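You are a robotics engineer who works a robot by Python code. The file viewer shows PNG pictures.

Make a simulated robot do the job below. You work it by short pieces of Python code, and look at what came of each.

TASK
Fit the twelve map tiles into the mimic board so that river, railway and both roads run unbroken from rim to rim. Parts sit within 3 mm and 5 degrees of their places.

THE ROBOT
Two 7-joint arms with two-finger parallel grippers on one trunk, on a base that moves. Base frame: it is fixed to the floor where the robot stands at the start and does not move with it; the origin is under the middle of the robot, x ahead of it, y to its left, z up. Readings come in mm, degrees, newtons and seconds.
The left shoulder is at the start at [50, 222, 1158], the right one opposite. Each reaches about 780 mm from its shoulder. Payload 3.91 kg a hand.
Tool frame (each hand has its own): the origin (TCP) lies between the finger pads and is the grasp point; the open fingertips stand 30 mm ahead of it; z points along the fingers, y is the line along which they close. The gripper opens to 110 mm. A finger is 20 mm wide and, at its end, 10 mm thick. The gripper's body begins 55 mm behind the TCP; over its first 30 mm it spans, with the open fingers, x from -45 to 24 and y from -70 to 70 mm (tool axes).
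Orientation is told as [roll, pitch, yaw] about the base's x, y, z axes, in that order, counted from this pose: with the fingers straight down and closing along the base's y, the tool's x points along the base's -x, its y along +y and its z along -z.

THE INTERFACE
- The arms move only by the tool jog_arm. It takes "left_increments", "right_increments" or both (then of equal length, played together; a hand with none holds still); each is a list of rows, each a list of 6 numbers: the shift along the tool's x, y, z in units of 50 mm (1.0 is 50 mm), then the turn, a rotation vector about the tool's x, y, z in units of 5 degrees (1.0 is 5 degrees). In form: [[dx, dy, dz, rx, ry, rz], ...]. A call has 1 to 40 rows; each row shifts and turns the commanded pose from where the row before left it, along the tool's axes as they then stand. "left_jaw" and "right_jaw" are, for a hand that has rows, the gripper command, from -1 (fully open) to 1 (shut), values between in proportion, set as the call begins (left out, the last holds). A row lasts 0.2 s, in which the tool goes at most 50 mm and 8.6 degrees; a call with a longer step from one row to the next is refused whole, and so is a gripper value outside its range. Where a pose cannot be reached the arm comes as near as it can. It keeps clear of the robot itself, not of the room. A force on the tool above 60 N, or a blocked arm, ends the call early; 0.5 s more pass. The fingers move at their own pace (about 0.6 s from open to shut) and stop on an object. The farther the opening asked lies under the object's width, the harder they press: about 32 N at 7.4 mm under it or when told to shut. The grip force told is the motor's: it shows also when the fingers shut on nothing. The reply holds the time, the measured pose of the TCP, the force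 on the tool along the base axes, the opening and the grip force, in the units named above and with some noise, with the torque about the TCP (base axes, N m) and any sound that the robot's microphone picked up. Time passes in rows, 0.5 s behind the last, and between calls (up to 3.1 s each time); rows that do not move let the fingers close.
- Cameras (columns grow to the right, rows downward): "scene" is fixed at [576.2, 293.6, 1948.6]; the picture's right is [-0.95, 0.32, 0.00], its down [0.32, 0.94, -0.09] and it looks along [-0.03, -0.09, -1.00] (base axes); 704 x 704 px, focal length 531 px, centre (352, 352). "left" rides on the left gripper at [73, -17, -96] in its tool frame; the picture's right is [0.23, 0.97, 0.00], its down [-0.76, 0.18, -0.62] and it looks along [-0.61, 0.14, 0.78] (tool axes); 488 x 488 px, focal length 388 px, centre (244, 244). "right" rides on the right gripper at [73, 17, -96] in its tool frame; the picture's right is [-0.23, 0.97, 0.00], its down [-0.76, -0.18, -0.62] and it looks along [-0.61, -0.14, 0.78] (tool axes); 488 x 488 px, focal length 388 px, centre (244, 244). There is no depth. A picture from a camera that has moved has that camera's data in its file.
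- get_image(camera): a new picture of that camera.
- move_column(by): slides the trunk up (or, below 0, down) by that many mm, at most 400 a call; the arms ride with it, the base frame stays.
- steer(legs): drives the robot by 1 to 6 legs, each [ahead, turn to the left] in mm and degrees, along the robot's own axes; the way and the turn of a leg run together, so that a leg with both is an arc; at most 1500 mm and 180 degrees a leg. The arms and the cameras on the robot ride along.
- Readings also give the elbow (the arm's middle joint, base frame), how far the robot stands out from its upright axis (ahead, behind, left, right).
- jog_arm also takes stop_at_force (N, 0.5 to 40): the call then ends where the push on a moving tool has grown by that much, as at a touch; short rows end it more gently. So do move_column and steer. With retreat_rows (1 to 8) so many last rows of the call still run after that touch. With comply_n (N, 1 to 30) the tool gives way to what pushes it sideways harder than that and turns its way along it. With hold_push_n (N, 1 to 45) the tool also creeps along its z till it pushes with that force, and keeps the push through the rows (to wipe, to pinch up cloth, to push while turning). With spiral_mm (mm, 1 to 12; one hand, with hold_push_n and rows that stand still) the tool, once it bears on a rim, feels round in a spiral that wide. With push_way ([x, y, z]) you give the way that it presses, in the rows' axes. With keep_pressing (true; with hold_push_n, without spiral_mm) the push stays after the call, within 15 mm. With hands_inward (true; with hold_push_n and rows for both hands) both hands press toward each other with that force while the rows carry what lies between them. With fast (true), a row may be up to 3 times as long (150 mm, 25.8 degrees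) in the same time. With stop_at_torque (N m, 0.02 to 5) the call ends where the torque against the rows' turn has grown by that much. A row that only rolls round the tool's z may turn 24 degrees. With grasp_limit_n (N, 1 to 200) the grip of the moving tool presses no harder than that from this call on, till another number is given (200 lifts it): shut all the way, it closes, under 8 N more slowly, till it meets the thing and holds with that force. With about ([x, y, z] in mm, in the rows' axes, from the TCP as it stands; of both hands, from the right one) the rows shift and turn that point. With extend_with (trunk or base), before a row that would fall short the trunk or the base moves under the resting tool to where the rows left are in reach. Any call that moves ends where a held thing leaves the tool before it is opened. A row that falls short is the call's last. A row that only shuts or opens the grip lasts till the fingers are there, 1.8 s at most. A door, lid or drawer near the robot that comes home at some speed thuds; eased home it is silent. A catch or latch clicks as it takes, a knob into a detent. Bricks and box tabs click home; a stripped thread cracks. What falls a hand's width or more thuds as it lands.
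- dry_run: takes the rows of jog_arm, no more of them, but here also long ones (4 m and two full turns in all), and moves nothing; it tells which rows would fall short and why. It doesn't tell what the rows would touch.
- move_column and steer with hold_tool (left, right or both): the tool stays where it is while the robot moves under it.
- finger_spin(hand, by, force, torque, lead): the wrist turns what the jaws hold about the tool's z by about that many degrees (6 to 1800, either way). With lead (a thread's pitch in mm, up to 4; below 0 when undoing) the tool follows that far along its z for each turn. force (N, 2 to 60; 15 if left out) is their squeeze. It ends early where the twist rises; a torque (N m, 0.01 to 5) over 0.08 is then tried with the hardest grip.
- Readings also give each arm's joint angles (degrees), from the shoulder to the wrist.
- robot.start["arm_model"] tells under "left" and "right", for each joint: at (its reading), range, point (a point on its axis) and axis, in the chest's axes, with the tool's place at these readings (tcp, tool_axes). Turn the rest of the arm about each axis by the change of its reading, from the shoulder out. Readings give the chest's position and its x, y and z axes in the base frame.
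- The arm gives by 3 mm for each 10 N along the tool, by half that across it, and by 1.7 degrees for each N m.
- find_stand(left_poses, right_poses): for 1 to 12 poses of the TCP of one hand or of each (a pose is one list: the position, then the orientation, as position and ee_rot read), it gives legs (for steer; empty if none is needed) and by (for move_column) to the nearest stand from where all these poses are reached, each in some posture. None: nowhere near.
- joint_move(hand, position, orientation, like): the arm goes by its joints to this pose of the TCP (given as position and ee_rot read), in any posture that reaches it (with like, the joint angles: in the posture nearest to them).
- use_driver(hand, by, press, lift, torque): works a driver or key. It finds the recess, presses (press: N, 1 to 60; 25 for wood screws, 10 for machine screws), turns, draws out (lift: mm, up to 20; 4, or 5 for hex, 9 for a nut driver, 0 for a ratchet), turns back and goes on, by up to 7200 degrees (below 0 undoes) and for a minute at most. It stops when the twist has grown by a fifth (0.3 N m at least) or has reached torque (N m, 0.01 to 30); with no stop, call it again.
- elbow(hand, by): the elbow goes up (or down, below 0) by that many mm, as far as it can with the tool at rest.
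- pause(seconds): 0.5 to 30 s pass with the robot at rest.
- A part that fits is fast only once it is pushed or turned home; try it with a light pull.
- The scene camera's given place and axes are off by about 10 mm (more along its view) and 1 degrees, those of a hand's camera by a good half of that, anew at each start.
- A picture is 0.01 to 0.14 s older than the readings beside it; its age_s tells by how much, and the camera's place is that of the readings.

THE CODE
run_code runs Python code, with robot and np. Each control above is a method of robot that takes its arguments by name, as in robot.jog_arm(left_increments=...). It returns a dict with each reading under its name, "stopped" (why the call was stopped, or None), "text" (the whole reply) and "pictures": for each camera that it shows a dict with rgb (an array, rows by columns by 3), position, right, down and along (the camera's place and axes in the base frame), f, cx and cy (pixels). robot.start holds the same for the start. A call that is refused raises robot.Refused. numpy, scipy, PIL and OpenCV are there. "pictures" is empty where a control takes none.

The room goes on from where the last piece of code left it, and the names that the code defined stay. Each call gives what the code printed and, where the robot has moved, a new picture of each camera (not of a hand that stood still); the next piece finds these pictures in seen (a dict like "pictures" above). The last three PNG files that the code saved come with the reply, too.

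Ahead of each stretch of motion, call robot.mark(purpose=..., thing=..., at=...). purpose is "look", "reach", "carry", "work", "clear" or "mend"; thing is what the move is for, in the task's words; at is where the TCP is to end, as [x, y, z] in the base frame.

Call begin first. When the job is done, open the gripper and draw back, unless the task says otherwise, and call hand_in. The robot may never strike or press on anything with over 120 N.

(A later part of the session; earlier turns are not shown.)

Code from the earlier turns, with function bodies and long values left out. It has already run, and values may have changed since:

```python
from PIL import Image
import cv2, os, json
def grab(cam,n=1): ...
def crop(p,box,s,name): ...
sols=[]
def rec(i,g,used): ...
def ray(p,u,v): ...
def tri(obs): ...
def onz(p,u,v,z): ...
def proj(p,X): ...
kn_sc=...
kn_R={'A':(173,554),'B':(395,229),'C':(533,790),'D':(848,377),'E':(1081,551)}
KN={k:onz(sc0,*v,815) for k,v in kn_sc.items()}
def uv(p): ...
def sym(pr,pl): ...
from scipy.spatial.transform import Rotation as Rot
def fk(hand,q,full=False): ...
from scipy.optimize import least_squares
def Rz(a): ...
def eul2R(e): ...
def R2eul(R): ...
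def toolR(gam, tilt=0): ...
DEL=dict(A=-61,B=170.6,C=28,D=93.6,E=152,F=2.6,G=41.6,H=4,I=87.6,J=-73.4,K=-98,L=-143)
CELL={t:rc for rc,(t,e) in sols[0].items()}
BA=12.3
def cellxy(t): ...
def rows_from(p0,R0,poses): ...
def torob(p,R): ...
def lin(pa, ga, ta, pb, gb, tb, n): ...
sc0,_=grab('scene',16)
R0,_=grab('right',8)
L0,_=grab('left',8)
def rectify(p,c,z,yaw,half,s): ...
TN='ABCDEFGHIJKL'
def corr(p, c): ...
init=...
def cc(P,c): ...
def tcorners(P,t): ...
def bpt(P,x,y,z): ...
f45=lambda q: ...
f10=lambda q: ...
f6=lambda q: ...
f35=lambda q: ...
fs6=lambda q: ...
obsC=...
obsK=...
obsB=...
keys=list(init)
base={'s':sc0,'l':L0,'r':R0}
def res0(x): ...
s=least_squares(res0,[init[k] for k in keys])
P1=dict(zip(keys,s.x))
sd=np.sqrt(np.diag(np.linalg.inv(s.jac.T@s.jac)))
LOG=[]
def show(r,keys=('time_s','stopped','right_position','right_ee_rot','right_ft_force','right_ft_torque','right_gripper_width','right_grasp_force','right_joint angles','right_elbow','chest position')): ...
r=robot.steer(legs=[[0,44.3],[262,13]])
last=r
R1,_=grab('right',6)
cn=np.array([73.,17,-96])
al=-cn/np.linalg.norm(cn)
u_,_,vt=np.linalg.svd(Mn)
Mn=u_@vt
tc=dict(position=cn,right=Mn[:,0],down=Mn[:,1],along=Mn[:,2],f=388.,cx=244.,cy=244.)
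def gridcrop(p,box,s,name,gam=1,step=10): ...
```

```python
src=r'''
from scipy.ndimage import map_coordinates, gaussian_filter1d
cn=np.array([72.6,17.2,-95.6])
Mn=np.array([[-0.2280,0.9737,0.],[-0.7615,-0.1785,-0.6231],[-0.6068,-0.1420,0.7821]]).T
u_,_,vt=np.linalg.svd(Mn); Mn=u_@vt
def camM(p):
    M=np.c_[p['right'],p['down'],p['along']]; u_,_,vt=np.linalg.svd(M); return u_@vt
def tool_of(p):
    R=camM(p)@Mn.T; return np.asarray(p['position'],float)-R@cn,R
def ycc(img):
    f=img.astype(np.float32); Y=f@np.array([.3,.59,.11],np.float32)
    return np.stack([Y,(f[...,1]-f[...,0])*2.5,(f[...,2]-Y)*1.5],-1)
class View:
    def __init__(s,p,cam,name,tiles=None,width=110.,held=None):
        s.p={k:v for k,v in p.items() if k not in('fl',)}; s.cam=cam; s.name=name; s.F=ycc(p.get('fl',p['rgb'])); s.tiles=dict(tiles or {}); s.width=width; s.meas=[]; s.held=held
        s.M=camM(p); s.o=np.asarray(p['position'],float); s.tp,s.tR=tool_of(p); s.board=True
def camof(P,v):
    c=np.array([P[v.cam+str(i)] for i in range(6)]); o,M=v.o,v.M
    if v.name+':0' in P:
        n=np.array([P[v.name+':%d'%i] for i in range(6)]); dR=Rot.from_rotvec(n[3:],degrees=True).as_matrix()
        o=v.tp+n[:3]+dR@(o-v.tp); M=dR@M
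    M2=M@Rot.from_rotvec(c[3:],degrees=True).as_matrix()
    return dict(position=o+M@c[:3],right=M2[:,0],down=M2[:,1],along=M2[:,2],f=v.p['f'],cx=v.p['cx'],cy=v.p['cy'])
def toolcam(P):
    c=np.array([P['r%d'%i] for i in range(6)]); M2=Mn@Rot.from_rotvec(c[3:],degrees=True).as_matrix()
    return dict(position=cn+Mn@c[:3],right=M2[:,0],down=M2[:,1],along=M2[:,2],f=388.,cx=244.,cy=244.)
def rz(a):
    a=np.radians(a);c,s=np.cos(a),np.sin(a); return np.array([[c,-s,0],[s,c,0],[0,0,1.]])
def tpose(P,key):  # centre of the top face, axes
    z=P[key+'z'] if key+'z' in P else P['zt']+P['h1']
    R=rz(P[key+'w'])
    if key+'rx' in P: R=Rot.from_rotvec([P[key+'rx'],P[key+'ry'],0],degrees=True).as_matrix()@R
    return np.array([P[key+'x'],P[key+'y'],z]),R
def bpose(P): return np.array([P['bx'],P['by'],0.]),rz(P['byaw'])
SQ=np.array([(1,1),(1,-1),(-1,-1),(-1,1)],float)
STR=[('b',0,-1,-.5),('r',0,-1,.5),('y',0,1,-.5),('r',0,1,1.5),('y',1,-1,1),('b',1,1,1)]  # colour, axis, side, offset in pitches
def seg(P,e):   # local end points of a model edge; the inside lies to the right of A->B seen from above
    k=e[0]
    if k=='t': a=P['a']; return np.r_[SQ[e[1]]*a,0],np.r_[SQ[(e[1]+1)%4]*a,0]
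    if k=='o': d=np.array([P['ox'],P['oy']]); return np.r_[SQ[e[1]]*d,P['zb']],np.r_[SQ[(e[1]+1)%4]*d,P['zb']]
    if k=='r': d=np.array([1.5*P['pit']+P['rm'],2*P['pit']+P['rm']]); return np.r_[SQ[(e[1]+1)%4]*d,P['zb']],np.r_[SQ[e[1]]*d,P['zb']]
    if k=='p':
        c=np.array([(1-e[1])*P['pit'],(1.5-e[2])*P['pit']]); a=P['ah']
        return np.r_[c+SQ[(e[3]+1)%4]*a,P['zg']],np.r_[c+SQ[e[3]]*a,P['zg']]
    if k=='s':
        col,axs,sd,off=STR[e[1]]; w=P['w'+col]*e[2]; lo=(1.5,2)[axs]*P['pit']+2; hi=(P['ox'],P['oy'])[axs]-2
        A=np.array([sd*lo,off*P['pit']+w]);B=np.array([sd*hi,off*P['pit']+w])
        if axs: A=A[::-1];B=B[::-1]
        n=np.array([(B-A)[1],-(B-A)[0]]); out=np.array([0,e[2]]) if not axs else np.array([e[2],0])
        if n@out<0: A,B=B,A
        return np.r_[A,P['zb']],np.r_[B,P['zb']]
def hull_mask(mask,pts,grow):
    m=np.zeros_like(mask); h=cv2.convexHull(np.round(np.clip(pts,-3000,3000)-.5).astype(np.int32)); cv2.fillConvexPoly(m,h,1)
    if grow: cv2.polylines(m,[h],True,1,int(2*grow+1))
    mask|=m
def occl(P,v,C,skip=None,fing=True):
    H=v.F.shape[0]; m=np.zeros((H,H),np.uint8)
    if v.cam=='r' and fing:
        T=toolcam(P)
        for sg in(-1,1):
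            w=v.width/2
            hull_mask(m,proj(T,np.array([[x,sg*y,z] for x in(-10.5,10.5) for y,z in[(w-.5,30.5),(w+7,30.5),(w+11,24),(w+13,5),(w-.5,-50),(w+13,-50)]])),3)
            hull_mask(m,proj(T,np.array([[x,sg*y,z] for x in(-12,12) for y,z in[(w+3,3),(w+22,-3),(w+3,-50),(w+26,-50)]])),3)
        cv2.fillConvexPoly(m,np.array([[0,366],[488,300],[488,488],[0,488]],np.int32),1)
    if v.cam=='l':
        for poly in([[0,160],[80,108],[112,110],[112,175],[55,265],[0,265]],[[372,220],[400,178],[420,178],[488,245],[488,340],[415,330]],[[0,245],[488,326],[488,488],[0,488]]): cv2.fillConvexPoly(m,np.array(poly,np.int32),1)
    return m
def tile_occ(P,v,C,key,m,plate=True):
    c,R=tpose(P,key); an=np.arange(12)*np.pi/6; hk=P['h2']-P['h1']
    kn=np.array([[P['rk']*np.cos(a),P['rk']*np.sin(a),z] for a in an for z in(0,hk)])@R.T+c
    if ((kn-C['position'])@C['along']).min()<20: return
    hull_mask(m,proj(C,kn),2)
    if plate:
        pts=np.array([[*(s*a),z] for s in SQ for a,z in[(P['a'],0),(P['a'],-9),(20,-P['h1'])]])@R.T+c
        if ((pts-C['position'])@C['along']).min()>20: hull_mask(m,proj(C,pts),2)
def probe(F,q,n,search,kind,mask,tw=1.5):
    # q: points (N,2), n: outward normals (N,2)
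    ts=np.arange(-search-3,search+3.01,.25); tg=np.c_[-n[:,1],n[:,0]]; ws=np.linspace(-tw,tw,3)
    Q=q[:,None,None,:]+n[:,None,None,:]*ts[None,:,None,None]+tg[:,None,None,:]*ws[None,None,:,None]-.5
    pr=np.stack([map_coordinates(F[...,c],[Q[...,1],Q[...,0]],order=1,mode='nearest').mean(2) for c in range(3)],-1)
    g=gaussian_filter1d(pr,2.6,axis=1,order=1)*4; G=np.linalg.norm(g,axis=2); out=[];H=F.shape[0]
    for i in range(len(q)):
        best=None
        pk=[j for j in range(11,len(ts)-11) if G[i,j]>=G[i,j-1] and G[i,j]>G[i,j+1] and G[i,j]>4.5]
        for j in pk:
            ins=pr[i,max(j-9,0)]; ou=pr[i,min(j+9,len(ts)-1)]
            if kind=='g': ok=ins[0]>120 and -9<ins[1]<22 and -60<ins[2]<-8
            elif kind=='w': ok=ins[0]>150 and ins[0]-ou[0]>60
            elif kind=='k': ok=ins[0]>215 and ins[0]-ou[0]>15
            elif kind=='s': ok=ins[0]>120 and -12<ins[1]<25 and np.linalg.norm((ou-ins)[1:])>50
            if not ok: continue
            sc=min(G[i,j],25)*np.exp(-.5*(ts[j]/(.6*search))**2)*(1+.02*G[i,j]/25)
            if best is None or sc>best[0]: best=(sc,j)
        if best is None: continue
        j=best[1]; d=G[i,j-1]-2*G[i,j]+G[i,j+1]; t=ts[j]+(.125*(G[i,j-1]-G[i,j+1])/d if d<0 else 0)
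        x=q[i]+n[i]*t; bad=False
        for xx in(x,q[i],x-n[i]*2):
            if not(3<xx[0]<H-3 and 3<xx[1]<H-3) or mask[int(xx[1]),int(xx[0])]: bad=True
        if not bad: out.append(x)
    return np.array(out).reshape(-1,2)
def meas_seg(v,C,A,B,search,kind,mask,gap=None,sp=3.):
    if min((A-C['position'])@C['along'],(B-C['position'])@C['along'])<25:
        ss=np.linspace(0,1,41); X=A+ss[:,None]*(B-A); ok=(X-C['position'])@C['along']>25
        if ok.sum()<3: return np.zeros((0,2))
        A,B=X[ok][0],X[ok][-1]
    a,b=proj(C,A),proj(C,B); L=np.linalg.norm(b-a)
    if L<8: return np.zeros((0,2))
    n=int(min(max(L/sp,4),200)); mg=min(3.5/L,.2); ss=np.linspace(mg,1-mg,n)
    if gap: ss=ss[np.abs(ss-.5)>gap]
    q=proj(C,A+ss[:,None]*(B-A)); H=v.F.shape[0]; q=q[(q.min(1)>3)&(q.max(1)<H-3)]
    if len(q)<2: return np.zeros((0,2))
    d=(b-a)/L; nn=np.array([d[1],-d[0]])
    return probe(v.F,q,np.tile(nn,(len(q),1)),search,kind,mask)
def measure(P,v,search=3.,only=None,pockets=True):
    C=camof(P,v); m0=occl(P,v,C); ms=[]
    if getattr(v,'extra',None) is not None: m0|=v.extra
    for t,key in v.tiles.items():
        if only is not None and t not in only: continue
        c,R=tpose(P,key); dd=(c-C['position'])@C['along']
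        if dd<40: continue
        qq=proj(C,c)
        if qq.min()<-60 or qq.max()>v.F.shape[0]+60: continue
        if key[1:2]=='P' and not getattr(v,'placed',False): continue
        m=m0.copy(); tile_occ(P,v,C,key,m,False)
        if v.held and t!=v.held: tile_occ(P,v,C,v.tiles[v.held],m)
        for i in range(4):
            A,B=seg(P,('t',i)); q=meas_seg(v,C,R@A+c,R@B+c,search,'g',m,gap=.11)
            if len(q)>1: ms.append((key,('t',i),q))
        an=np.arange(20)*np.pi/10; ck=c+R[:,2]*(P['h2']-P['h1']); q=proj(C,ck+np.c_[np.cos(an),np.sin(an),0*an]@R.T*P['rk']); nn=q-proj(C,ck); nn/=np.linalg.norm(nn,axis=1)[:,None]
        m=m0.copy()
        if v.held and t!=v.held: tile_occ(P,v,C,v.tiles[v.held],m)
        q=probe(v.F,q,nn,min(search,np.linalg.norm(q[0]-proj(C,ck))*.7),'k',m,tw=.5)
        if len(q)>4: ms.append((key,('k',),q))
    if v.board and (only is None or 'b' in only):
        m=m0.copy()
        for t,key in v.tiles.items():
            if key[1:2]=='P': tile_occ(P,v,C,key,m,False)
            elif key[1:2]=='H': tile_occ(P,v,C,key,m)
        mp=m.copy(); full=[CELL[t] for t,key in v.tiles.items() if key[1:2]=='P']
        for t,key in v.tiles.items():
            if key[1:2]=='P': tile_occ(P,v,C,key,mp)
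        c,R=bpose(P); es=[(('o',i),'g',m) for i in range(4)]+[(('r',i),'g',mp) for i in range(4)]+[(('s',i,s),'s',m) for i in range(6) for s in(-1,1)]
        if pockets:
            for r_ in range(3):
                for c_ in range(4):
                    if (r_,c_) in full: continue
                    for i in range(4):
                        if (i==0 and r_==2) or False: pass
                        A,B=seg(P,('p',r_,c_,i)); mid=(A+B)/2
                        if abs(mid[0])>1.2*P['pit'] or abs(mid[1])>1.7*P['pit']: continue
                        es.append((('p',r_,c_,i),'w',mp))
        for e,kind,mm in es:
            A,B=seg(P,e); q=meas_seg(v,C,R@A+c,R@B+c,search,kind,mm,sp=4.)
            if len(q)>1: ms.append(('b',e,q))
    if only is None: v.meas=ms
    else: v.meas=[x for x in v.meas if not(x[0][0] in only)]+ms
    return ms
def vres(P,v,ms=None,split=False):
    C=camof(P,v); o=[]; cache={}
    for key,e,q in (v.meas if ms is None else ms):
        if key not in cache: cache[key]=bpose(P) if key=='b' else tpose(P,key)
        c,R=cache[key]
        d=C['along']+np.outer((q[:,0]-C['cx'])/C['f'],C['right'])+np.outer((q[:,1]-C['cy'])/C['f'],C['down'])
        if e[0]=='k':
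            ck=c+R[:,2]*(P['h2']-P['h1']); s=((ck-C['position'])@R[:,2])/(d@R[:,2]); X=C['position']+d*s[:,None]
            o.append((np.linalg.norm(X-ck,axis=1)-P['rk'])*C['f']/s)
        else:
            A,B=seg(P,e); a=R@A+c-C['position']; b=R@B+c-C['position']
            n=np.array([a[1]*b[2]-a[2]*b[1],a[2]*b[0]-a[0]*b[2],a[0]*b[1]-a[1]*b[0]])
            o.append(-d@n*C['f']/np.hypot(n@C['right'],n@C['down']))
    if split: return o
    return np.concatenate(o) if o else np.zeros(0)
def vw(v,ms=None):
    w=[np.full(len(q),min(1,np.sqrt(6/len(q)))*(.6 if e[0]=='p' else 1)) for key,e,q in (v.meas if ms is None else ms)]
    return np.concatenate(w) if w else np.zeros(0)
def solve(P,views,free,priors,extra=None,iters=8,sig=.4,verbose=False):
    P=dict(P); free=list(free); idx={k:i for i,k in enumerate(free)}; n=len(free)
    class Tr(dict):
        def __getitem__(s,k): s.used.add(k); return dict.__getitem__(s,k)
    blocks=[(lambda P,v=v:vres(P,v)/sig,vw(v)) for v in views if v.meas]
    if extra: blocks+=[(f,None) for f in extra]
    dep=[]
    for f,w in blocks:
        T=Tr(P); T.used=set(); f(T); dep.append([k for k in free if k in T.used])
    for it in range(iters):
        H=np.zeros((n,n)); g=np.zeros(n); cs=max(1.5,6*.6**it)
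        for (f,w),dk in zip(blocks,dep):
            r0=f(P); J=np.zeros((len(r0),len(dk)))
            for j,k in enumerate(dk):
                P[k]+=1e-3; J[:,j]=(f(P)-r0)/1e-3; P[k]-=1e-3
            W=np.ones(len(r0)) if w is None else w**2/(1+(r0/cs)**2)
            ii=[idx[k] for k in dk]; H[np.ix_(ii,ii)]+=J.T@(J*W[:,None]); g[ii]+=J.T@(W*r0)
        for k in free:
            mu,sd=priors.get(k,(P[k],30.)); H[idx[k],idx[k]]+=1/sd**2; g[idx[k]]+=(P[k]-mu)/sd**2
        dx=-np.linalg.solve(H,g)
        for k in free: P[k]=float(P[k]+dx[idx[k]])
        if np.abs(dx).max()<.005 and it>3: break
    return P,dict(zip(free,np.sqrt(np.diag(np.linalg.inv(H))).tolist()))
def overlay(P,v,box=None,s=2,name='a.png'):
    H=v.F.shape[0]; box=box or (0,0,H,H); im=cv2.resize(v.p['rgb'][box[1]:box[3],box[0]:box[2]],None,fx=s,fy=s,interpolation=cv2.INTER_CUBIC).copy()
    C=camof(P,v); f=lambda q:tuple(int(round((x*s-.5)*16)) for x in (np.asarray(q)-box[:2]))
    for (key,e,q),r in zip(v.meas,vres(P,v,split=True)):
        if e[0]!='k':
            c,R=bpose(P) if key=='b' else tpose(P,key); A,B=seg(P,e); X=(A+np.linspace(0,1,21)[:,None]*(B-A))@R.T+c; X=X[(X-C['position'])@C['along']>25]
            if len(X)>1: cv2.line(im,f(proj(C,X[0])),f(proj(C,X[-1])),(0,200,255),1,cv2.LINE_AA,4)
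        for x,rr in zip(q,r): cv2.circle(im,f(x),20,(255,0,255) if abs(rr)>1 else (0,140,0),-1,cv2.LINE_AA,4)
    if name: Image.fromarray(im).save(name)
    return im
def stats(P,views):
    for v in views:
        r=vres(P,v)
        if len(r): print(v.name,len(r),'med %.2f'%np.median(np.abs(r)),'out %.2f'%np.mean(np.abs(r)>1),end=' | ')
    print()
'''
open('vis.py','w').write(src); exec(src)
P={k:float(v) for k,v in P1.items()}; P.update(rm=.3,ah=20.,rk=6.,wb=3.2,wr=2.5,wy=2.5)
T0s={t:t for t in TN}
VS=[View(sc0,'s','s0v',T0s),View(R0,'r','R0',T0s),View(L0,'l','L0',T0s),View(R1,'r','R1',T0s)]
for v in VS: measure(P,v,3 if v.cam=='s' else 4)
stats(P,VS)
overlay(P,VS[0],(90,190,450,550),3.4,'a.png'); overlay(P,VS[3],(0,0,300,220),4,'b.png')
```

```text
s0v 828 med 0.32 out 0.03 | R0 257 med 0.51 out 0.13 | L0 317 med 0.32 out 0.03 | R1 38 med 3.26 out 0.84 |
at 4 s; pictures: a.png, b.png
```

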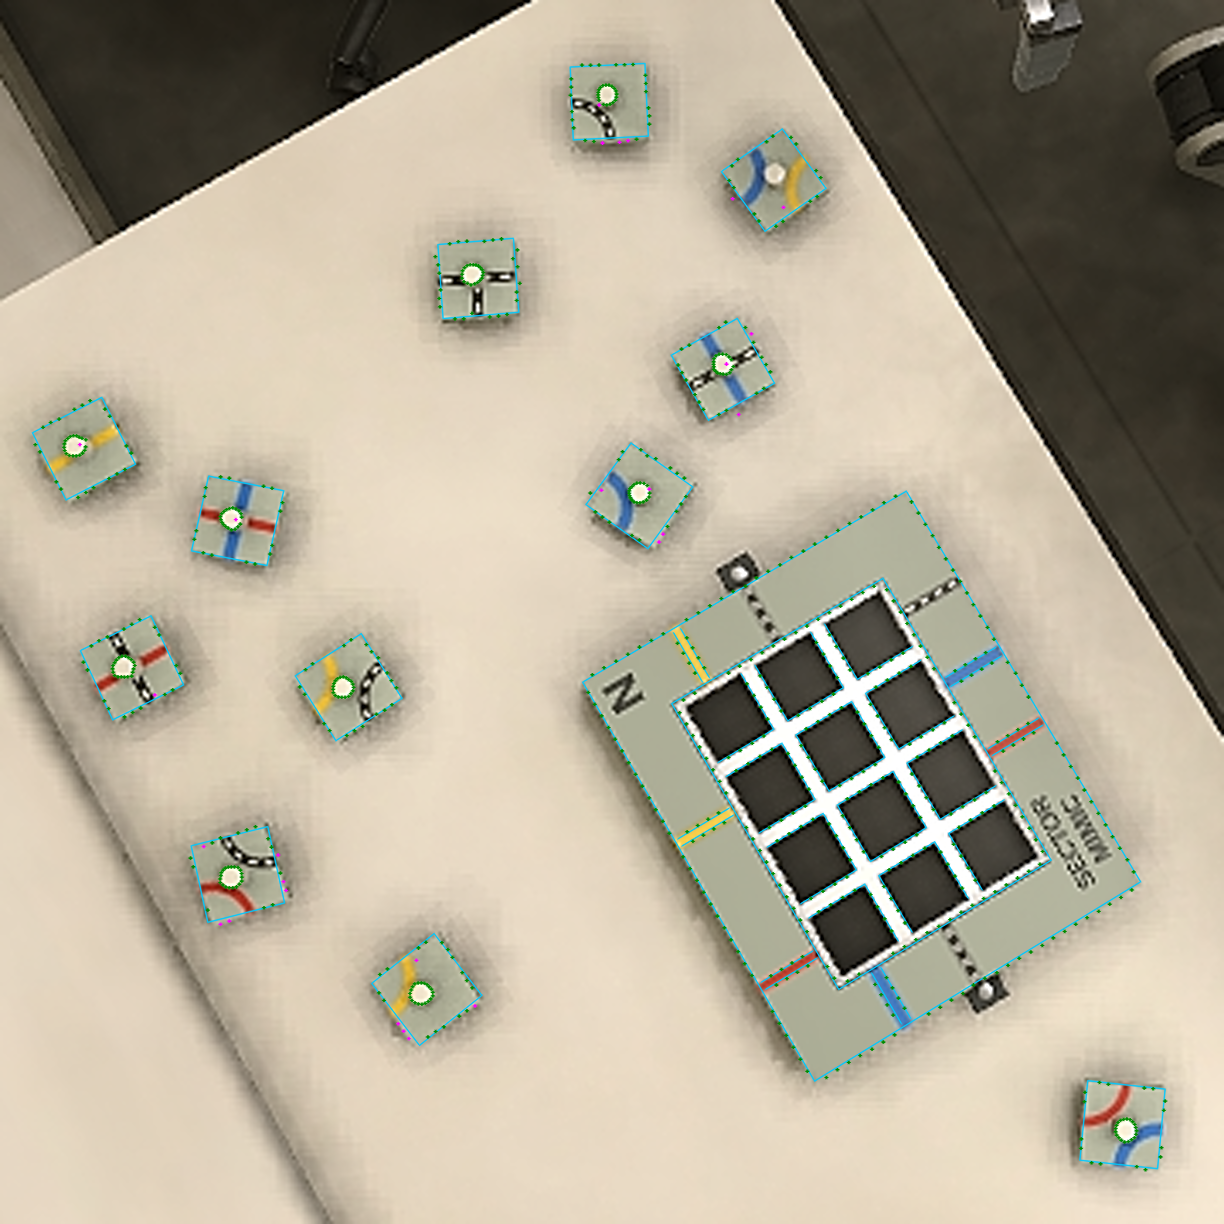

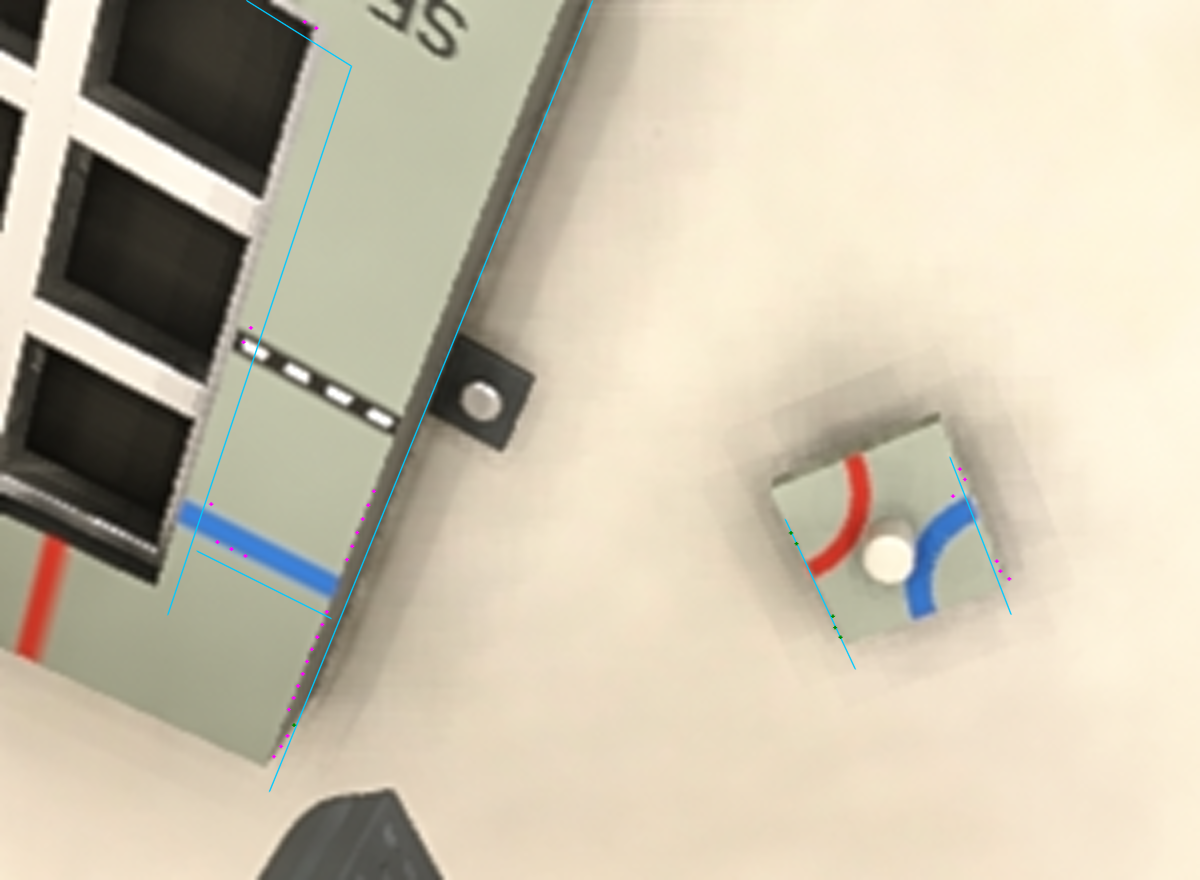

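```python
PR={}
for c,sd in [('s',[7,7,12,.7,.7,.7]),('l',[3.5,3.5,5,.4,.4,.4]),('r',[3.5,3.5,5,.4,.4,.4])]:
    for i in range(6): PR[c+str(i)]=(0.,sd[i])
def addnoise(P,v,sp=.4,sr=.08):
    for i in range(6): P[v.name+':%d'%i]=0.; PR[v.name+':%d'%i]=(0.,sp if i<3 else sr)
for v in VS[1:]: addnoise(P,v)
P.update(fw=9.7,fz=30.); PR['fw']=(10,.5); PR['fz']=(30,.7)
FO=np.array([(98,197.3),(119.5,236.3),(402.5,134.7),(401,183)])
def fres(P): return ((proj(toolcam(P),np.array([[P['fw'],-55.15,P['fz']],[-P['fw'],-55.15,P['fz']],[P['fw'],55.15,P['fz']],[-P['fw'],55.15,P['fz']]]))-FO)/.8).ravel()
def boot(P):
    C=camof(P,VS[3]); o=[]
    for X,q in [(np.array([P['Lx'],P['Ly'],P['zt']+P['h2']]),(222.2,139.7)),(bpt(P,P['ox'],P['oy'],P['zb']),(66.2,191.8)),(bpt(P,1.5*P['pit'],2*P['pit'],P['zb']),(39.2,146.5)),(bpt(P,-1.5*P['pit'],2*P['pit'],P['zb']),(82,3))]: o+=list((proj(C,X)-q)/.7)
    return np.array(o)
GEO=['zt','h1','h2','a','bx','by','byaw','pit','zg','zb','ox','oy','rm','ah','rk','wb','wr','wy','fw','fz']
TK=[t+k for t in TN for k in 'xyw']; CK=[c+str(i) for c in 'slr' for i in range(6)]
NK=lambda vs:[v.name+':%d'%i for v in vs for i in range(6) if v.name+':0' in P]
VS[3].meas=[]
P,sd=solve(P,VS,GEO+TK+CK+NK(VS),PR,[fres,boot])
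for it in range(2):
    for v in VS: measure(P,v,2 if v.cam=='s' else 3)
    P,sd=solve(P,VS,GEO+TK+CK+NK(VS),PR,[fres]); stats(P,VS)
def pp(keys): print(', '.join(f"{k}={P[k]:.2f}±{sd.get(k,0):.2f}" for k in keys))
pp(GEO); pp(CK); pp(TK); pp(NK(VS)); print(fres(P)*.8)
overlay(P,VS[3],(0,0,300,220),4,'b.png');overlay(P,VS[1],(170,80,488,320),4,'a.png');
```

```text
s0v 823 med 0.11 out 0.00 | R0 265 med 0.12 out 0.01 | L0 324 med 0.10 out 0.01 | R1 253 med 0.11 out 0.02 | 
s0v 824 med 0.11 out 0.00 | R0 266 med 0.12 out 0.02 | L0 323 med 0.11 out 0.01 | R1 259 med 0.11 out 0.03 | 
zt=799.09±17.34, h1=20.93±17.33, h2=34.01±17.33, a=24.60±0.07, bx=591.28±0.96, by=328.22±0.78, byaw=12.81±0.09, pit=50.14±0.14, zg=831.02±1.21, zb=840.25±1.17, ox=115.52±0.32, oy=140.63±0.32, rm=-0.41±0.16, ah=20.19±0.08, rk=6.65±0.07, wb=3.60±0.09, wr=3.27±0.21, wy=3.37±0.21, fw=9.54±0.16, fz=30.14±0.68
s0=5.96±3.73, s1=-2.10±2.96, s2=-4.12±1.94, s3=-0.14±0.14, s4=0.40±0.19, s5=-0.66±0.08, l0=0.01±1.34, l1=4.40±1.43, l2=-5.21±0.97, l3=-0.55±0.15, l4=-0.61±0.13, l5=-0.42±0.11, r0=-1.88±0.40, r1=-1.80±0.55, r2=1.43±0.65, r3=-0.65±0.12, r4=0.18±0.13, r5=-0.22±0.07
Ax=611.55±1.13, Ay=-135.30±1.09, Aw=74.69±0.45, Bx=525.60±0.88, By=-53.54±0.83, Bw=-162.19±0.39, Cx=726.57±1.38, Cy=-50.12±1.08, Cw=-13.28±0.52, Dx=594.02±0.98, Dy=53.21±0.82, Dw=-78.03±0.32, Ex=667.83±1.13, Ey=115.10±0.89, Ew=-138.84±0.51, Fx=994.39±2.01, Fy=-21.62±1.38, Fw=13.46±0.90, Gx=913.97±1.75, Gy=52.11±1.20, Gw=-29.71±0.87, Hx=1002.78±2.00, Hy=120.66±1.25, Hw=12.01±0.84, Ix=877.92±1.62, Iy=174.38±1.07, Iw=-72.60±0.87, Jx=974.99±1.90, Jy=264.25±1.17, Jw=92.88±0.81, Kx=885.15±1.65, Ky=367.29±1.10, Kw=105.97±0.81, Lx=502.77±0.91, Ly=577.16±0.99, Lw=156.19±0.35
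R0:0=-0.04±0.39, R0:1=-0.01±0.40, R0:2=-0.02±0.38, R0:3=-0.02±0.07, R0:4=0.00±0.08, R0:5=0.04±0.07, L0:0=0.02±0.40, L0:1=0.01±0.40, L0:2=0.06±0.40, L0:3=-0.02±0.08, L0:4=-0.02±0.08, L0:5=-0.00±0.08, R1:0=0.04±0.39, R1:1=-0.00±0.40, R1:2=-0.05±0.38, R1:3=0.03±0.08, R1:4=-0.00±0.07, R1:5=-0.03±0.07
[ 0.01 -0.01 -0.02  0.13  0.01 -0.21  0.02  0.16]
at 4 s; pictures: b.png, a.png
```

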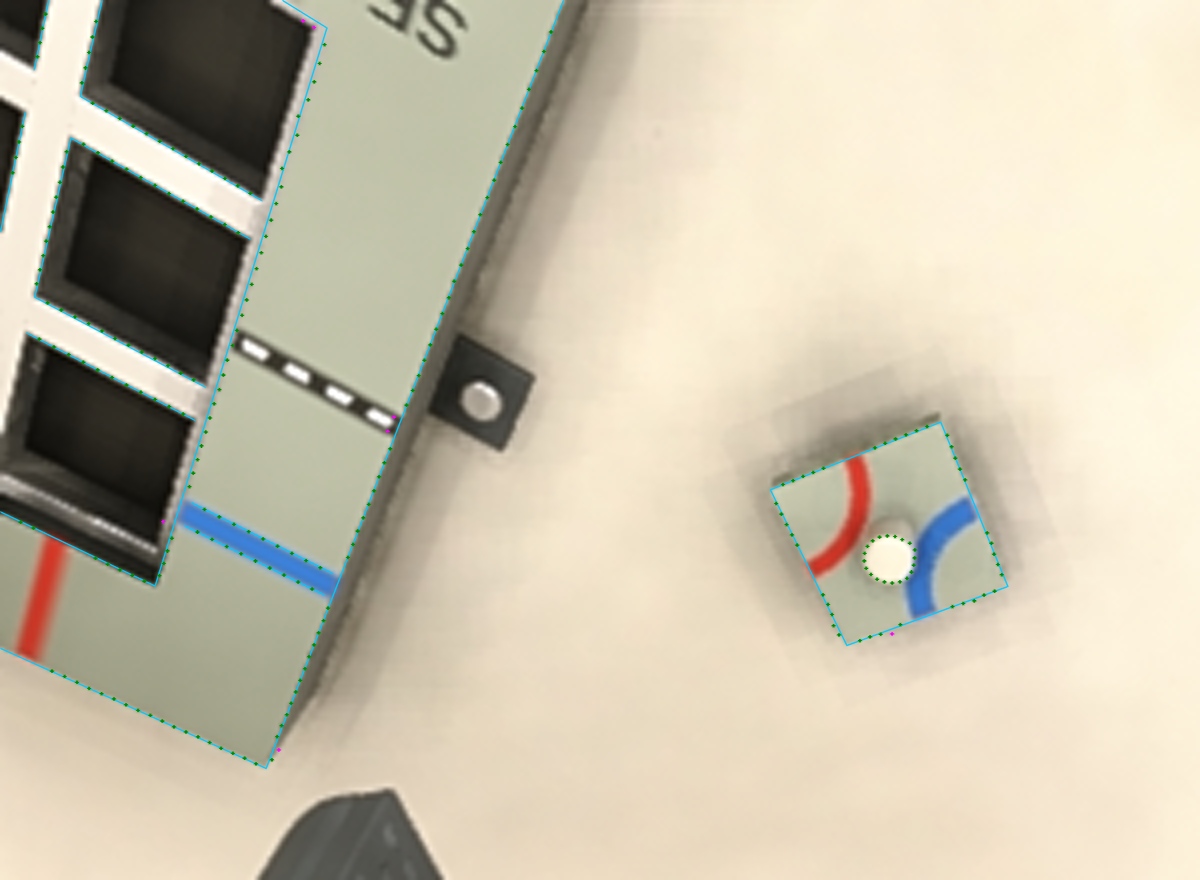

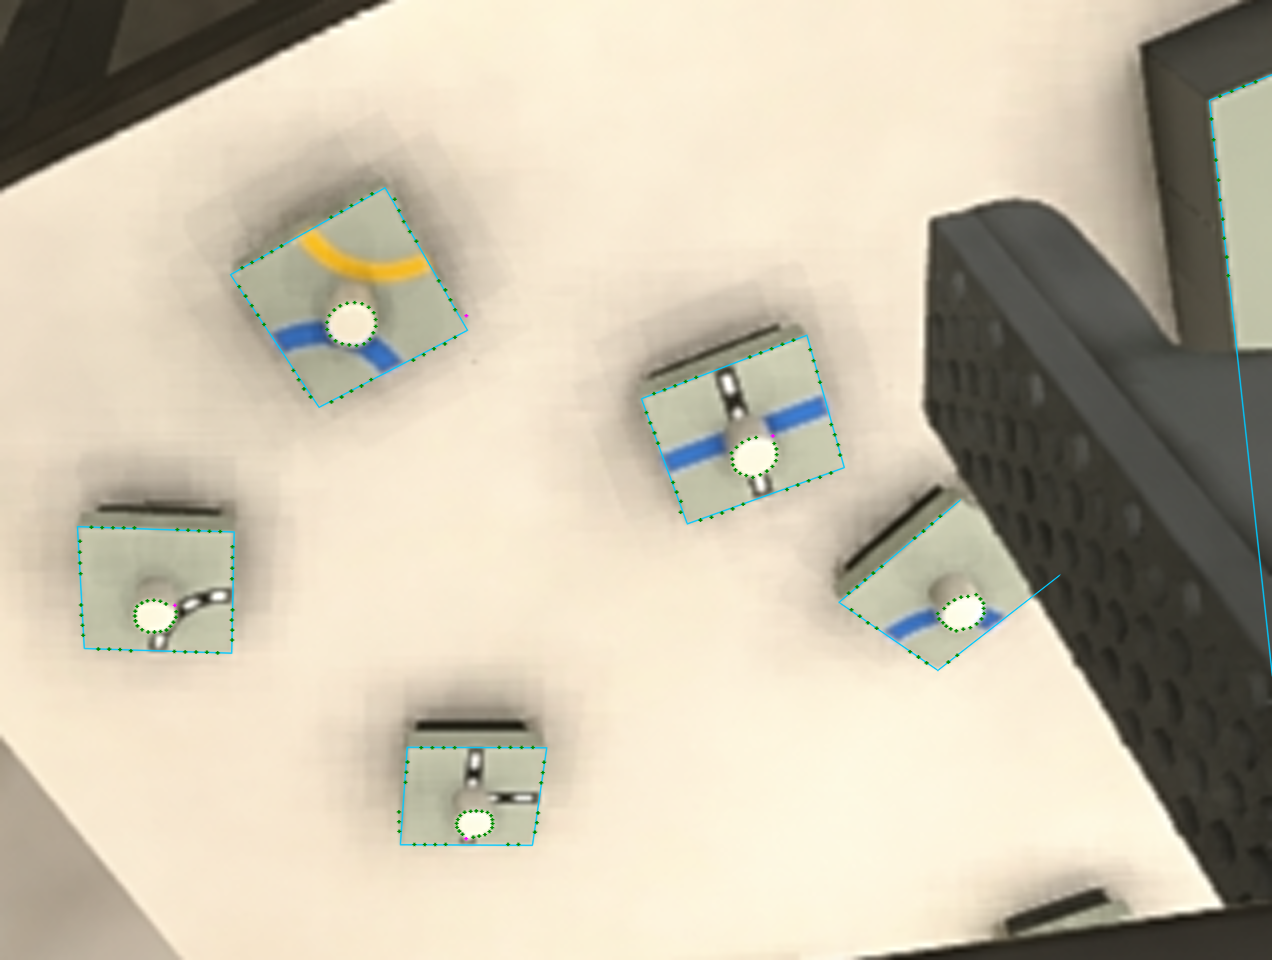

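```python
src2=r'''
from scipy.spatial.transform import Slerp
SH=np.array([380.3,129.0])
def sm(x): x=np.clip(x,0,1); return x*x*(3-2*x)
def retime(ps,Rs,vmax=44.,wmax=8.0,v0=.3,v1=.12,acc=.33):
    ps=np.array(ps); rr=Rot.from_matrix(Rs)
    dl=np.maximum(np.linalg.norm(np.diff(ps,axis=0),axis=1)/vmax,np.degrees((rr[:-1].inv()*rr[1:]).magnitude())/wmax)+1e-9
    l=np.r_[0,np.cumsum(dl)]; lm=(l[1:]+l[:-1])/2
    v=np.minimum(1,np.minimum(np.sqrt(v0**2*.2+2*acc*lm),np.sqrt(v1**2*.2+2*acc*.55*(l[-1]-lm))))
    t=np.r_[0,np.cumsum(dl/v)]; n=max(1,int(np.ceil(t[-1]))); tt=np.linspace(0,t[-1],n+1)[1:]; tt[-1]=t[-1]
    sl=Slerp(t,rr)(tt).as_matrix()
    return [(np.array([np.interp(x,t,ps[:,i]) for i in range(3)]),R) for x,R in zip(tt,sl)]
def gt_of(R,near):
    x=R[:,0]; g=np.degrees(np.arctan2(x[1],x[0])); g+=360*np.round((near-g)/360); return g,np.degrees(np.arcsin(x[2]))
def arc(pa,Ra,ga,pb,Rb,gb,zc,up=8.,dn=8.,ra=70.,rb=70.,polar=.0,rot=(.04,.96),lever=30.,**kw):
    # path of the point 'lever' mm ahead of the TCP (fingertips); zc is its cruising height
    a=pa+Ra[:,2]*lever; b=pb+Rb[:,2]*lever; D=np.linalg.norm((b-a)[:2])
    ha=zc-a[2]; hb=zc-b[2]
    if ha<=0: up=0
    up=min(up,max(ha,0)); dn=min(dn,max(hb,0)); k=min(1,D/(ra+rb)); ra*=k; rb*=k
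    th=np.linspace(0,np.pi/2,60)[1:]
    d=np.r_[np.zeros(10),ra*(1-np.cos(th)),np.linspace(ra,D-rb,80)[1:],D-rb+rb*np.sin(th),np.full(10,D)]
    z=np.r_[np.linspace(a[2],a[2]+up,10),a[2]+up+(ha-up)*np.sin(th),np.full(79,zc),b[2]+dn+(hb-dn)*np.cos(th),np.linspace(b[2]+dn,b[2],11)[1:]]
    return dress(a,Ra,ga,b,Rb,gb,d/D,z,polar,rot,lever,up,dn,**kw)
def dress(a,Ra,ga,b,Rb,gb,s,z,polar,rot,lever,up,dn,**kw):
    A=a[:2]-SH;B=b[:2]-SH; an=np.arctan2(A[1],A[0])*(1-s)+np.arctan2(B[1],B[0])*s; r=np.linalg.norm(A)*(1-s)+np.linalg.norm(B)*s
    xy=(1-polar)*(np.outer(1-s,a[:2])+np.outer(s,b[:2]))+polar*(SH+np.c_[np.cos(an),np.sin(an)]*r[:,None])
    X=np.c_[xy,z]; L=np.r_[0,np.cumsum(np.linalg.norm(np.diff(X,axis=0),axis=1))]
    u=np.clip((L-up)/(L[-1]-up-dn),0,1); u=np.clip((u-rot[0])/(rot[1]-rot[0]),0,1); u=.6*u+.4*sm(u)
    Ea=rz(-ga)@Ra; Eb=rz(-gb)@Rb; E=Slerp([0,1],Rot.from_matrix([Ea,Eb]))(u).as_matrix()
    Rs=np.array([rz(ga+(gb-ga)*x)@e for x,e in zip(u,E)])
    return retime(X-Rs[:,:,2]*lever,Rs,**kw)
def line(pa,Ra,pb,Rb,**kw):
    s=np.linspace(0,1,50); Rs=Slerp([0,1],Rot.from_matrix([Ra,Rb]))(s).as_matrix()
    return retime(np.outer(1-s,pa)+np.outer(s,pb),Rs,**kw)
def now():
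    return tool_of(robot.get_image(camera='right')['pictures']['right'])
def jaw(w): return 1-w/55.
def go(p0,R0,poses,pre=0,post=0,dry=True,**kw):
    global last
    rows=[[0.]*6]*pre+rows_from(p0,R0,poses)+[[0.]*6]*post
    if dry:
        d=robot.dry_run(right_increments=rows)
        if 'every row is in reach' not in d['text']: raise RuntimeError(d['text'])
    last=robot.jog_arm(right_increments=rows,**kw); show(last); LOG.append({k:v for k,v in last.items() if k!='pictures'})
    p,R=now(); print('  rows',len(rows),'err',p-poses[-1][0],Rot.from_matrix(R@poses[-1][1].T).as_rotvec(degrees=True))
    return last
TS=dict(T0s); NV=[0]
def view(held=None,n=4):
    p,_=grab('right',n); NV[0]+=1; v=View(p,'r','v%d'%NV[0],TS,last['right_gripper_width'],held); addnoise(P,v); return v
'''
open('mot.py','w').write(src2); exec(src2)
p0,Ra=now(); print(p0,gt_of(Ra,237))
G={'L':200.}
tgt=np.array([P['Lx'],P['Ly'],820+2+30+40.]); Rb=toolR(G['L'])
a=p0+Ra[:,2]*30; b=tgt+Rb[:,2]*30; tau=np.linspace(0,1,200)
ps=dress(a,Ra,237.5,b,Rb,G['L'],1-(1-tau)**2,a[2]+(b[2]-a[2])*tau,0,(0,.9),30,0,0)
# check the whole first cycle without moving
g2=G['L']-143.4; cell=bpt(P,0,25,840+32)
chk=ps[1::2]+[(tgt-[0,0,40],Rb)]+arc(tgt-[0,0,40],Rb,G['L'],cell,toolR(g2),g2,894,polar=.5)
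print(len(ps),len(chk),robot.dry_run(right_increments=rows_from(p0,Ra,chk))['text'])
robot.mark(purpose='reach',thing='map tile with red road and river curves',at=[float(x) for x in tgt])
go(p0,Ra,ps,right_jaw=jaw(36))
v=view(); measure(P,v,6); stats(P,[v]); overlay(P,v,None,2.4,'a.png');
```

```text
[ 414.51  523.6  1130.05] (np.float64(237.61915833259184), np.float64(-0.04921276557081863))
10 29 every row is in reach
time_s=6.6; stopped=None; position=[503.1, 575.3, 890.7]; ee_rot=[-0.1, 0.1, 20.0]; ft_force=[0.1, 0.2, 0.8]; ft_torque=[0.03, -0.02, 0.04]; gripper_width=36.0; grasp_force=0.0; joint angles=[82.1, 23.0, -93.4, 81.2, -96.2, 82.5, -83.5]; elbow=[613.2, 312.7, 1118.8]; chest position=[167.1, 206.2, 1160.3]
  extra: {"right joints allow a turn about the tool's z of": [260.0, -80.0]}
  rows 10 err [ 0.54  0.08 -1.4 ] [-0.09 -0.01  0.09]
v1 172 med 0.98 out 0.49 |
at 7 s; pictures: scene, right, a.png
```

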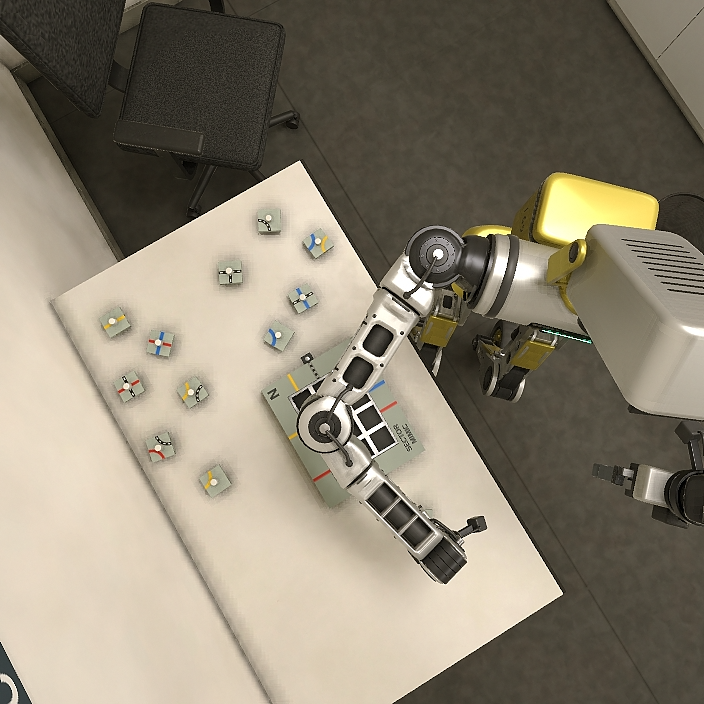

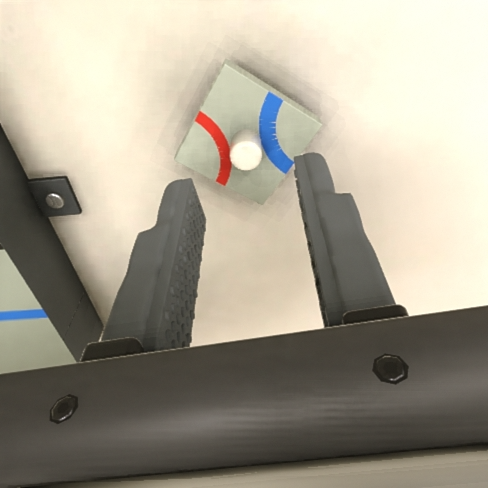

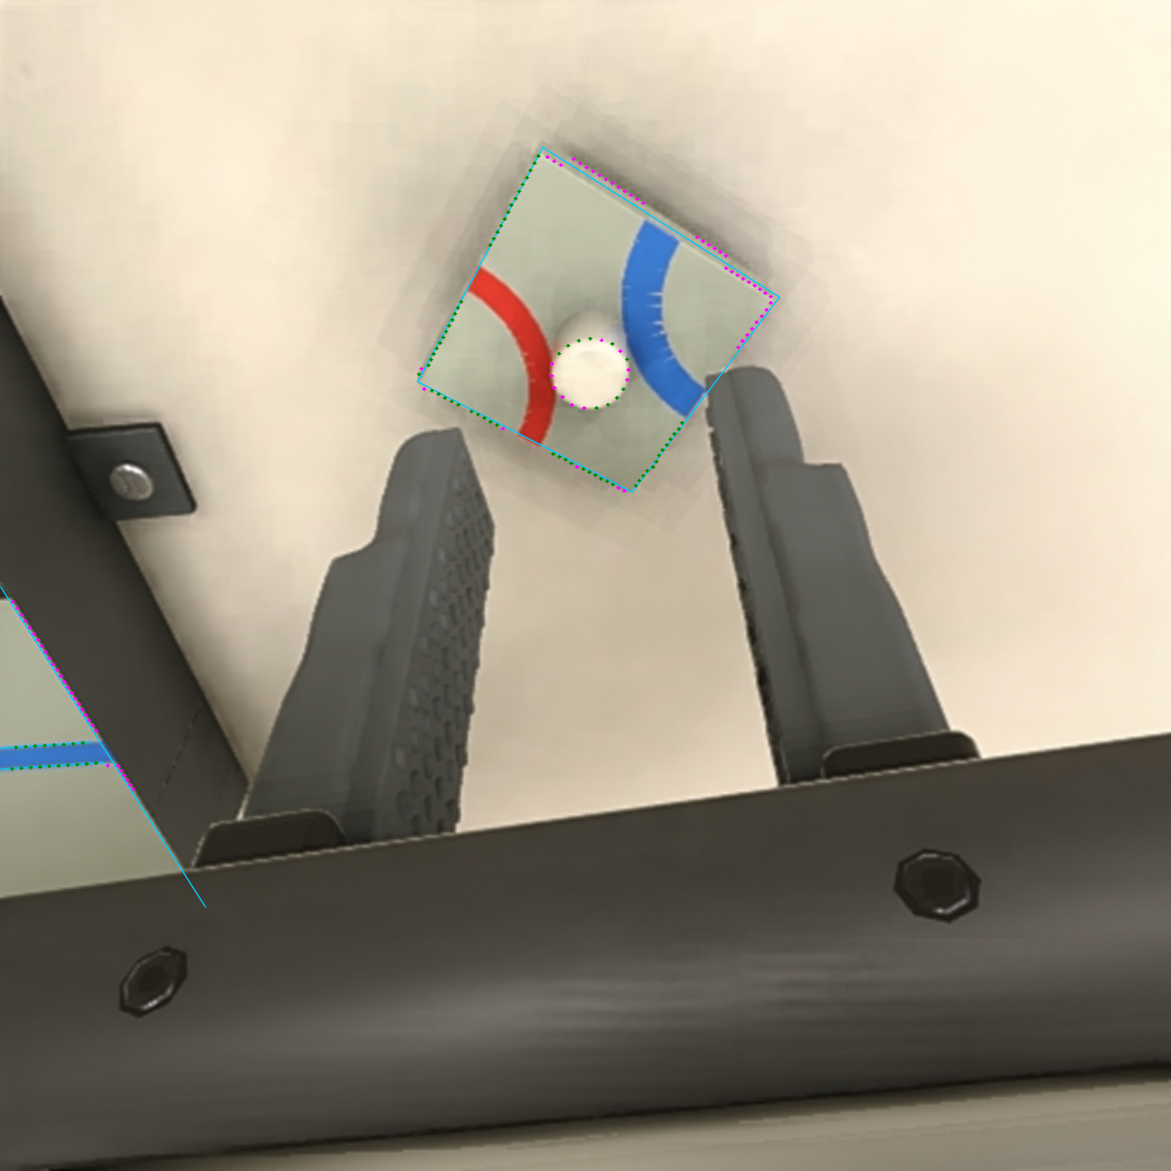

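```python
src3=r'''
PAT={t:e for rc,(t,e) in sols[0].items()}
DIRS=np.array([(1,0),(0,-1),(-1,0),(0,1)],float)   # N,E,S,W in tile axes
def stripes(t):
    e=PAT[t]; o=[]
    for col in set(e)-{'.'}:
        ii=[i for i in range(4) if e[i]==col]
        if len(ii)==2 and (ii[1]-ii[0])%2==1: o.append(('A',col,ii[0],ii[1]))
        else: o+=[('S',col,i) for i in ii]
    return sorted(o)
_seg0=seg if '_seg0' not in globals() else _seg0
def seg(P,e):
    if e[0]=='S':
        d=DIRS[e[2]]; n=np.array([-d[1],d[0]])*e[3]; A=d*8+n*P['t'+e[1]]; B=d*23.5+n*P['t'+e[1]]
        if np.array([(B-A)[1],-(B-A)[0]])@n<0: A,B=B,A
        return np.r_[A,0],np.r_[B,0]
    if e[0]=='u':
        A,B=_seg0(P,('t',e[1])); return A-[0,0,P['tp']],B-[0,0,P['tp']]
    return _seg0(P,e)
_measure0=measure if '_measure0' not in globals() else _measure0
def measure(P,v,search=3.,only=None,pockets=True):
    _measure0(P,v,search,only,pockets); C=camof(P,v); m0=occl(P,v,C); out=[]
    if getattr(v,'extra',None) is not None: m0|=v.extra
    for key,e,q in v.meas:
        if e[0]=='t' and v.cam!='s' and (only is None or key[0] in only) and key[1:2]!='P':
            c,R=tpose(P,key); A,B=seg(P,e); mid=R@((A+B)/2)+c; nn=R@((A+B)/2)/P['a']
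            if (C['position']-mid)@nn>0:
                a,b=proj(C,R@A+c),proj(C,R@B+c); d=(b-a)/np.linalg.norm(b-a); w=abs((proj(C,mid-R[:,2]*9)-a)@np.array([d[1],-d[0]]))
                if .4<w<max(4.5,search*1.6): continue
        out.append((key,e,q))
    for t,key in v.tiles.items():
        if only is not None and t not in only: continue
        if key[1:2]=='P' and not getattr(v,'placed',False): continue
        c,R=tpose(P,key)
        if (c-C['position'])@C['along']<60: continue
        qq=proj(C,c)
        if qq.min()<-60 or qq.max()>v.F.shape[0]+60: continue
        m=m0.copy(); tile_occ(P,v,C,key,m,False)
        if v.held and t!=v.held: tile_occ(P,v,C,v.tiles[v.held],m)
        for st in stripes(t):
            kind='d' if st[1]=='k' else 's'
            if v.cam=='s' and kind=='d': continue
            for sg in(-1,1):
                if st[0]=='S':
                    A,B=seg(P,st+(sg,)); X=A+np.linspace(.1,.9,7)[:,None]*(B-A); d=DIRS[st[2]]; N=np.tile(np.r_[-d[1],d[0],0]*-sg,(7,1))
                else:
                    cc_=(DIRS[st[2]]+DIRS[st[3]])*P['ac']; an=np.radians(np.linspace(6,84,16)); dd=-np.outer(np.cos(an),DIRS[st[2]])-np.outer(np.sin(an),DIRS[st[3]])
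                    X=np.c_[cc_+dd*(P['ar']+sg*P['t'+st[1]]),0*an]; N=np.c_[-sg*dd,0*an]
                X=X@R.T+c; N=N@R.T; q=proj(C,X); tg=proj(C,X+np.cross(R[:,2],N)*.1)-q; nn=np.c_[tg[:,1],-tg[:,0]]; nn/=np.linalg.norm(nn,axis=1)[:,None]
                nn*=np.sign(((proj(C,X+N*.1)-q)*nn).sum(1))[:,None]
                ok=(q.min(1)>3)&(q.max(1)<v.F.shape[0]-3)
                if ok.sum()<2: continue
                q=probe(v.F,q[ok],nn[ok],search,kind,m,tw=1.)
                if len(q)>1: out.append((key,st+(sg,),q))
    v.meas=out; return out
def vres(P,v,ms=None,split=False):
    C=camof(P,v); o=[]; cache={}
    for key,e,q in (v.meas if ms is None else ms):
        if key not in cache: cache[key]=bpose(P) if key=='b' else tpose(P,key)
        c,R=cache[key]
        d=C['along']+np.outer((q[:,0]-C['cx'])/C['f'],C['right'])+np.outer((q[:,1]-C['cy'])/C['f'],C['down'])
        if e[0] in 'kA':
            if e[0]=='k': ck=c+R[:,2]*(P['h2']-P['h1']); rad=P['rk']
            else: ck=c+R[:,:2]@(DIRS[e[2]]+DIRS[e[3]])*P['ac']; rad=P['ar']+e[4]*P['t'+e[1]]
            s=((ck-C['position'])@R[:,2])/(d@R[:,2]); X=C['position']+d*s[:,None]
            o.append((np.linalg.norm(X-ck,axis=1)-rad)*C['f']/s)
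        else:
            A,B=seg(P,e); a=R@A+c-C['position']; b=R@B+c-C['position']
            n=np.array([a[1]*b[2]-a[2]*b[1],a[2]*b[0]-a[0]*b[2],a[0]*b[1]-a[1]*b[0]])
            o.append(-d@n*C['f']/np.hypot(n@C['right'],n@C['down']))
    if split: return o
    return np.concatenate(o) if o else np.zeros(0)
'''
src=src.replace("            elif kind=='s':","            elif kind=='d': ok=ins[0]>120 and -12<ins[1]<25 and ins[0]-ou[0]>25\n            elif kind=='s':").replace("if e[0]!='k':\n            c,R=bpose","if e[0] not in 'kA':\n            c,R=bpose")
exec(src); 
for n_ in ['_seg0','_measure0']: globals().pop(n_,None)
exec(src3); open('vis.py','w').write(src+src3)
P.update(ac=24.7,ar=24.7,tb=3.8,tr=2.8,ty=2.8,tk=2.8,tp=9.); P['zt']=798.; P['h1']=22.0; P['h2']=35.1
GEO=[k for k in GEO if k!='zt']+['ac','ar','tb','tr','ty','tk']
VS.append(v)
for it in range(2):
    for w in VS: measure(P,w,2 if w.cam=='s' else 3)
    P,sd=solve(P,VS,GEO+TK+CK+NK(VS),PR,[fres]); stats(P,VS)
pp(GEO); pp(CK); pp(TK); pp(NK(VS[-1:]))
overlay(P,v,(150,40,350,230),6,'a.png');
```

```text
s0v 1032 med 0.11 out 0.01 | R0 320 med 0.15 out 0.04 | L0 336 med 0.10 out 0.02 | R1 278 med 0.12 out 0.03 | v1 186 med 0.15 out 0.07 | 
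s0v 1035 med 0.11 out 0.00 | R0 315 med 0.14 out 0.04 | L0 337 med 0.10 out 0.02 | R1 275 med 0.12 out 0.03 | v1 186 med 0.13 out 0.00 | 
h1=21.80±0.96, h2=34.53±0.95, a=24.52±0.06, bx=592.09±0.52, by=327.83±0.45, byaw=12.79±0.07, pit=50.20±0.10, zg=830.34±0.92, zb=839.59±0.90, ox=115.70±0.21, oy=140.84±0.21, rm=-0.40±0.15, ah=20.21±0.07, rk=6.70±0.05, wb=3.62±0.07, wr=3.28±0.21, wy=3.37±0.21, fw=9.54±0.16, fz=30.13±0.68, ac=24.70±0.33, ar=24.55±0.42, tb=3.60±0.04, tr=2.69±0.05, ty=3.08±0.10, tk=2.84±0.10
s0=3.50±3.59, s1=-0.37±2.73, s2=-4.94±1.27, s3=-0.04±0.13, s4=0.48±0.19, s5=-0.66±0.06, l0=-0.26±1.29, l1=4.29±1.43, l2=-5.14±0.93, l3=-0.56±0.15, l4=-0.65±0.13, l5=-0.40±0.10, r0=-1.55±0.31, r1=-1.93±0.50, r2=1.42±0.65, r3=-0.69±0.08, r4=0.06±0.10, r5=-0.20±0.07
Ax=612.30±0.80, Ay=-136.38±0.80, Aw=74.71±0.46, Bx=526.23±0.64, By=-54.33±0.64, Bw=-161.89±0.27, Cx=727.57±0.89, Cy=-51.03±0.79, Cw=-12.76±0.49, Dx=594.79±0.64, Dy=52.46±0.60, Dw=-78.15±0.23, Ex=668.70±0.70, Ey=114.41±0.64, Ew=-139.17±0.47, Fx=995.30±1.29, Fy=-22.29±1.01, Fw=13.74±0.55, Gx=915.10±1.07, Gy=51.39±0.86, Gw=-30.09±0.44, Hx=1003.62±1.26, Hy=120.22±0.88, Hw=12.06±0.55, Ix=878.88±0.96, Iy=173.82±0.75, Iw=-72.45±0.61, Jx=975.95±1.16, Jy=263.75±0.78, Jw=92.48±0.60, Kx=886.11±0.95, Ky=366.74±0.68, Kw=105.92±0.59, Lx=503.51±0.47, Ly=576.87±0.42, Lw=156.26±0.13
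v1:0=-0.06±0.35, v1:1=0.12±0.36, v1:2=0.22±0.33, v1:3=0.01±0.07, v1:4=0.01±0.07, v1:5=-0.09±0.06
at 7 s; pictures: a.png
```

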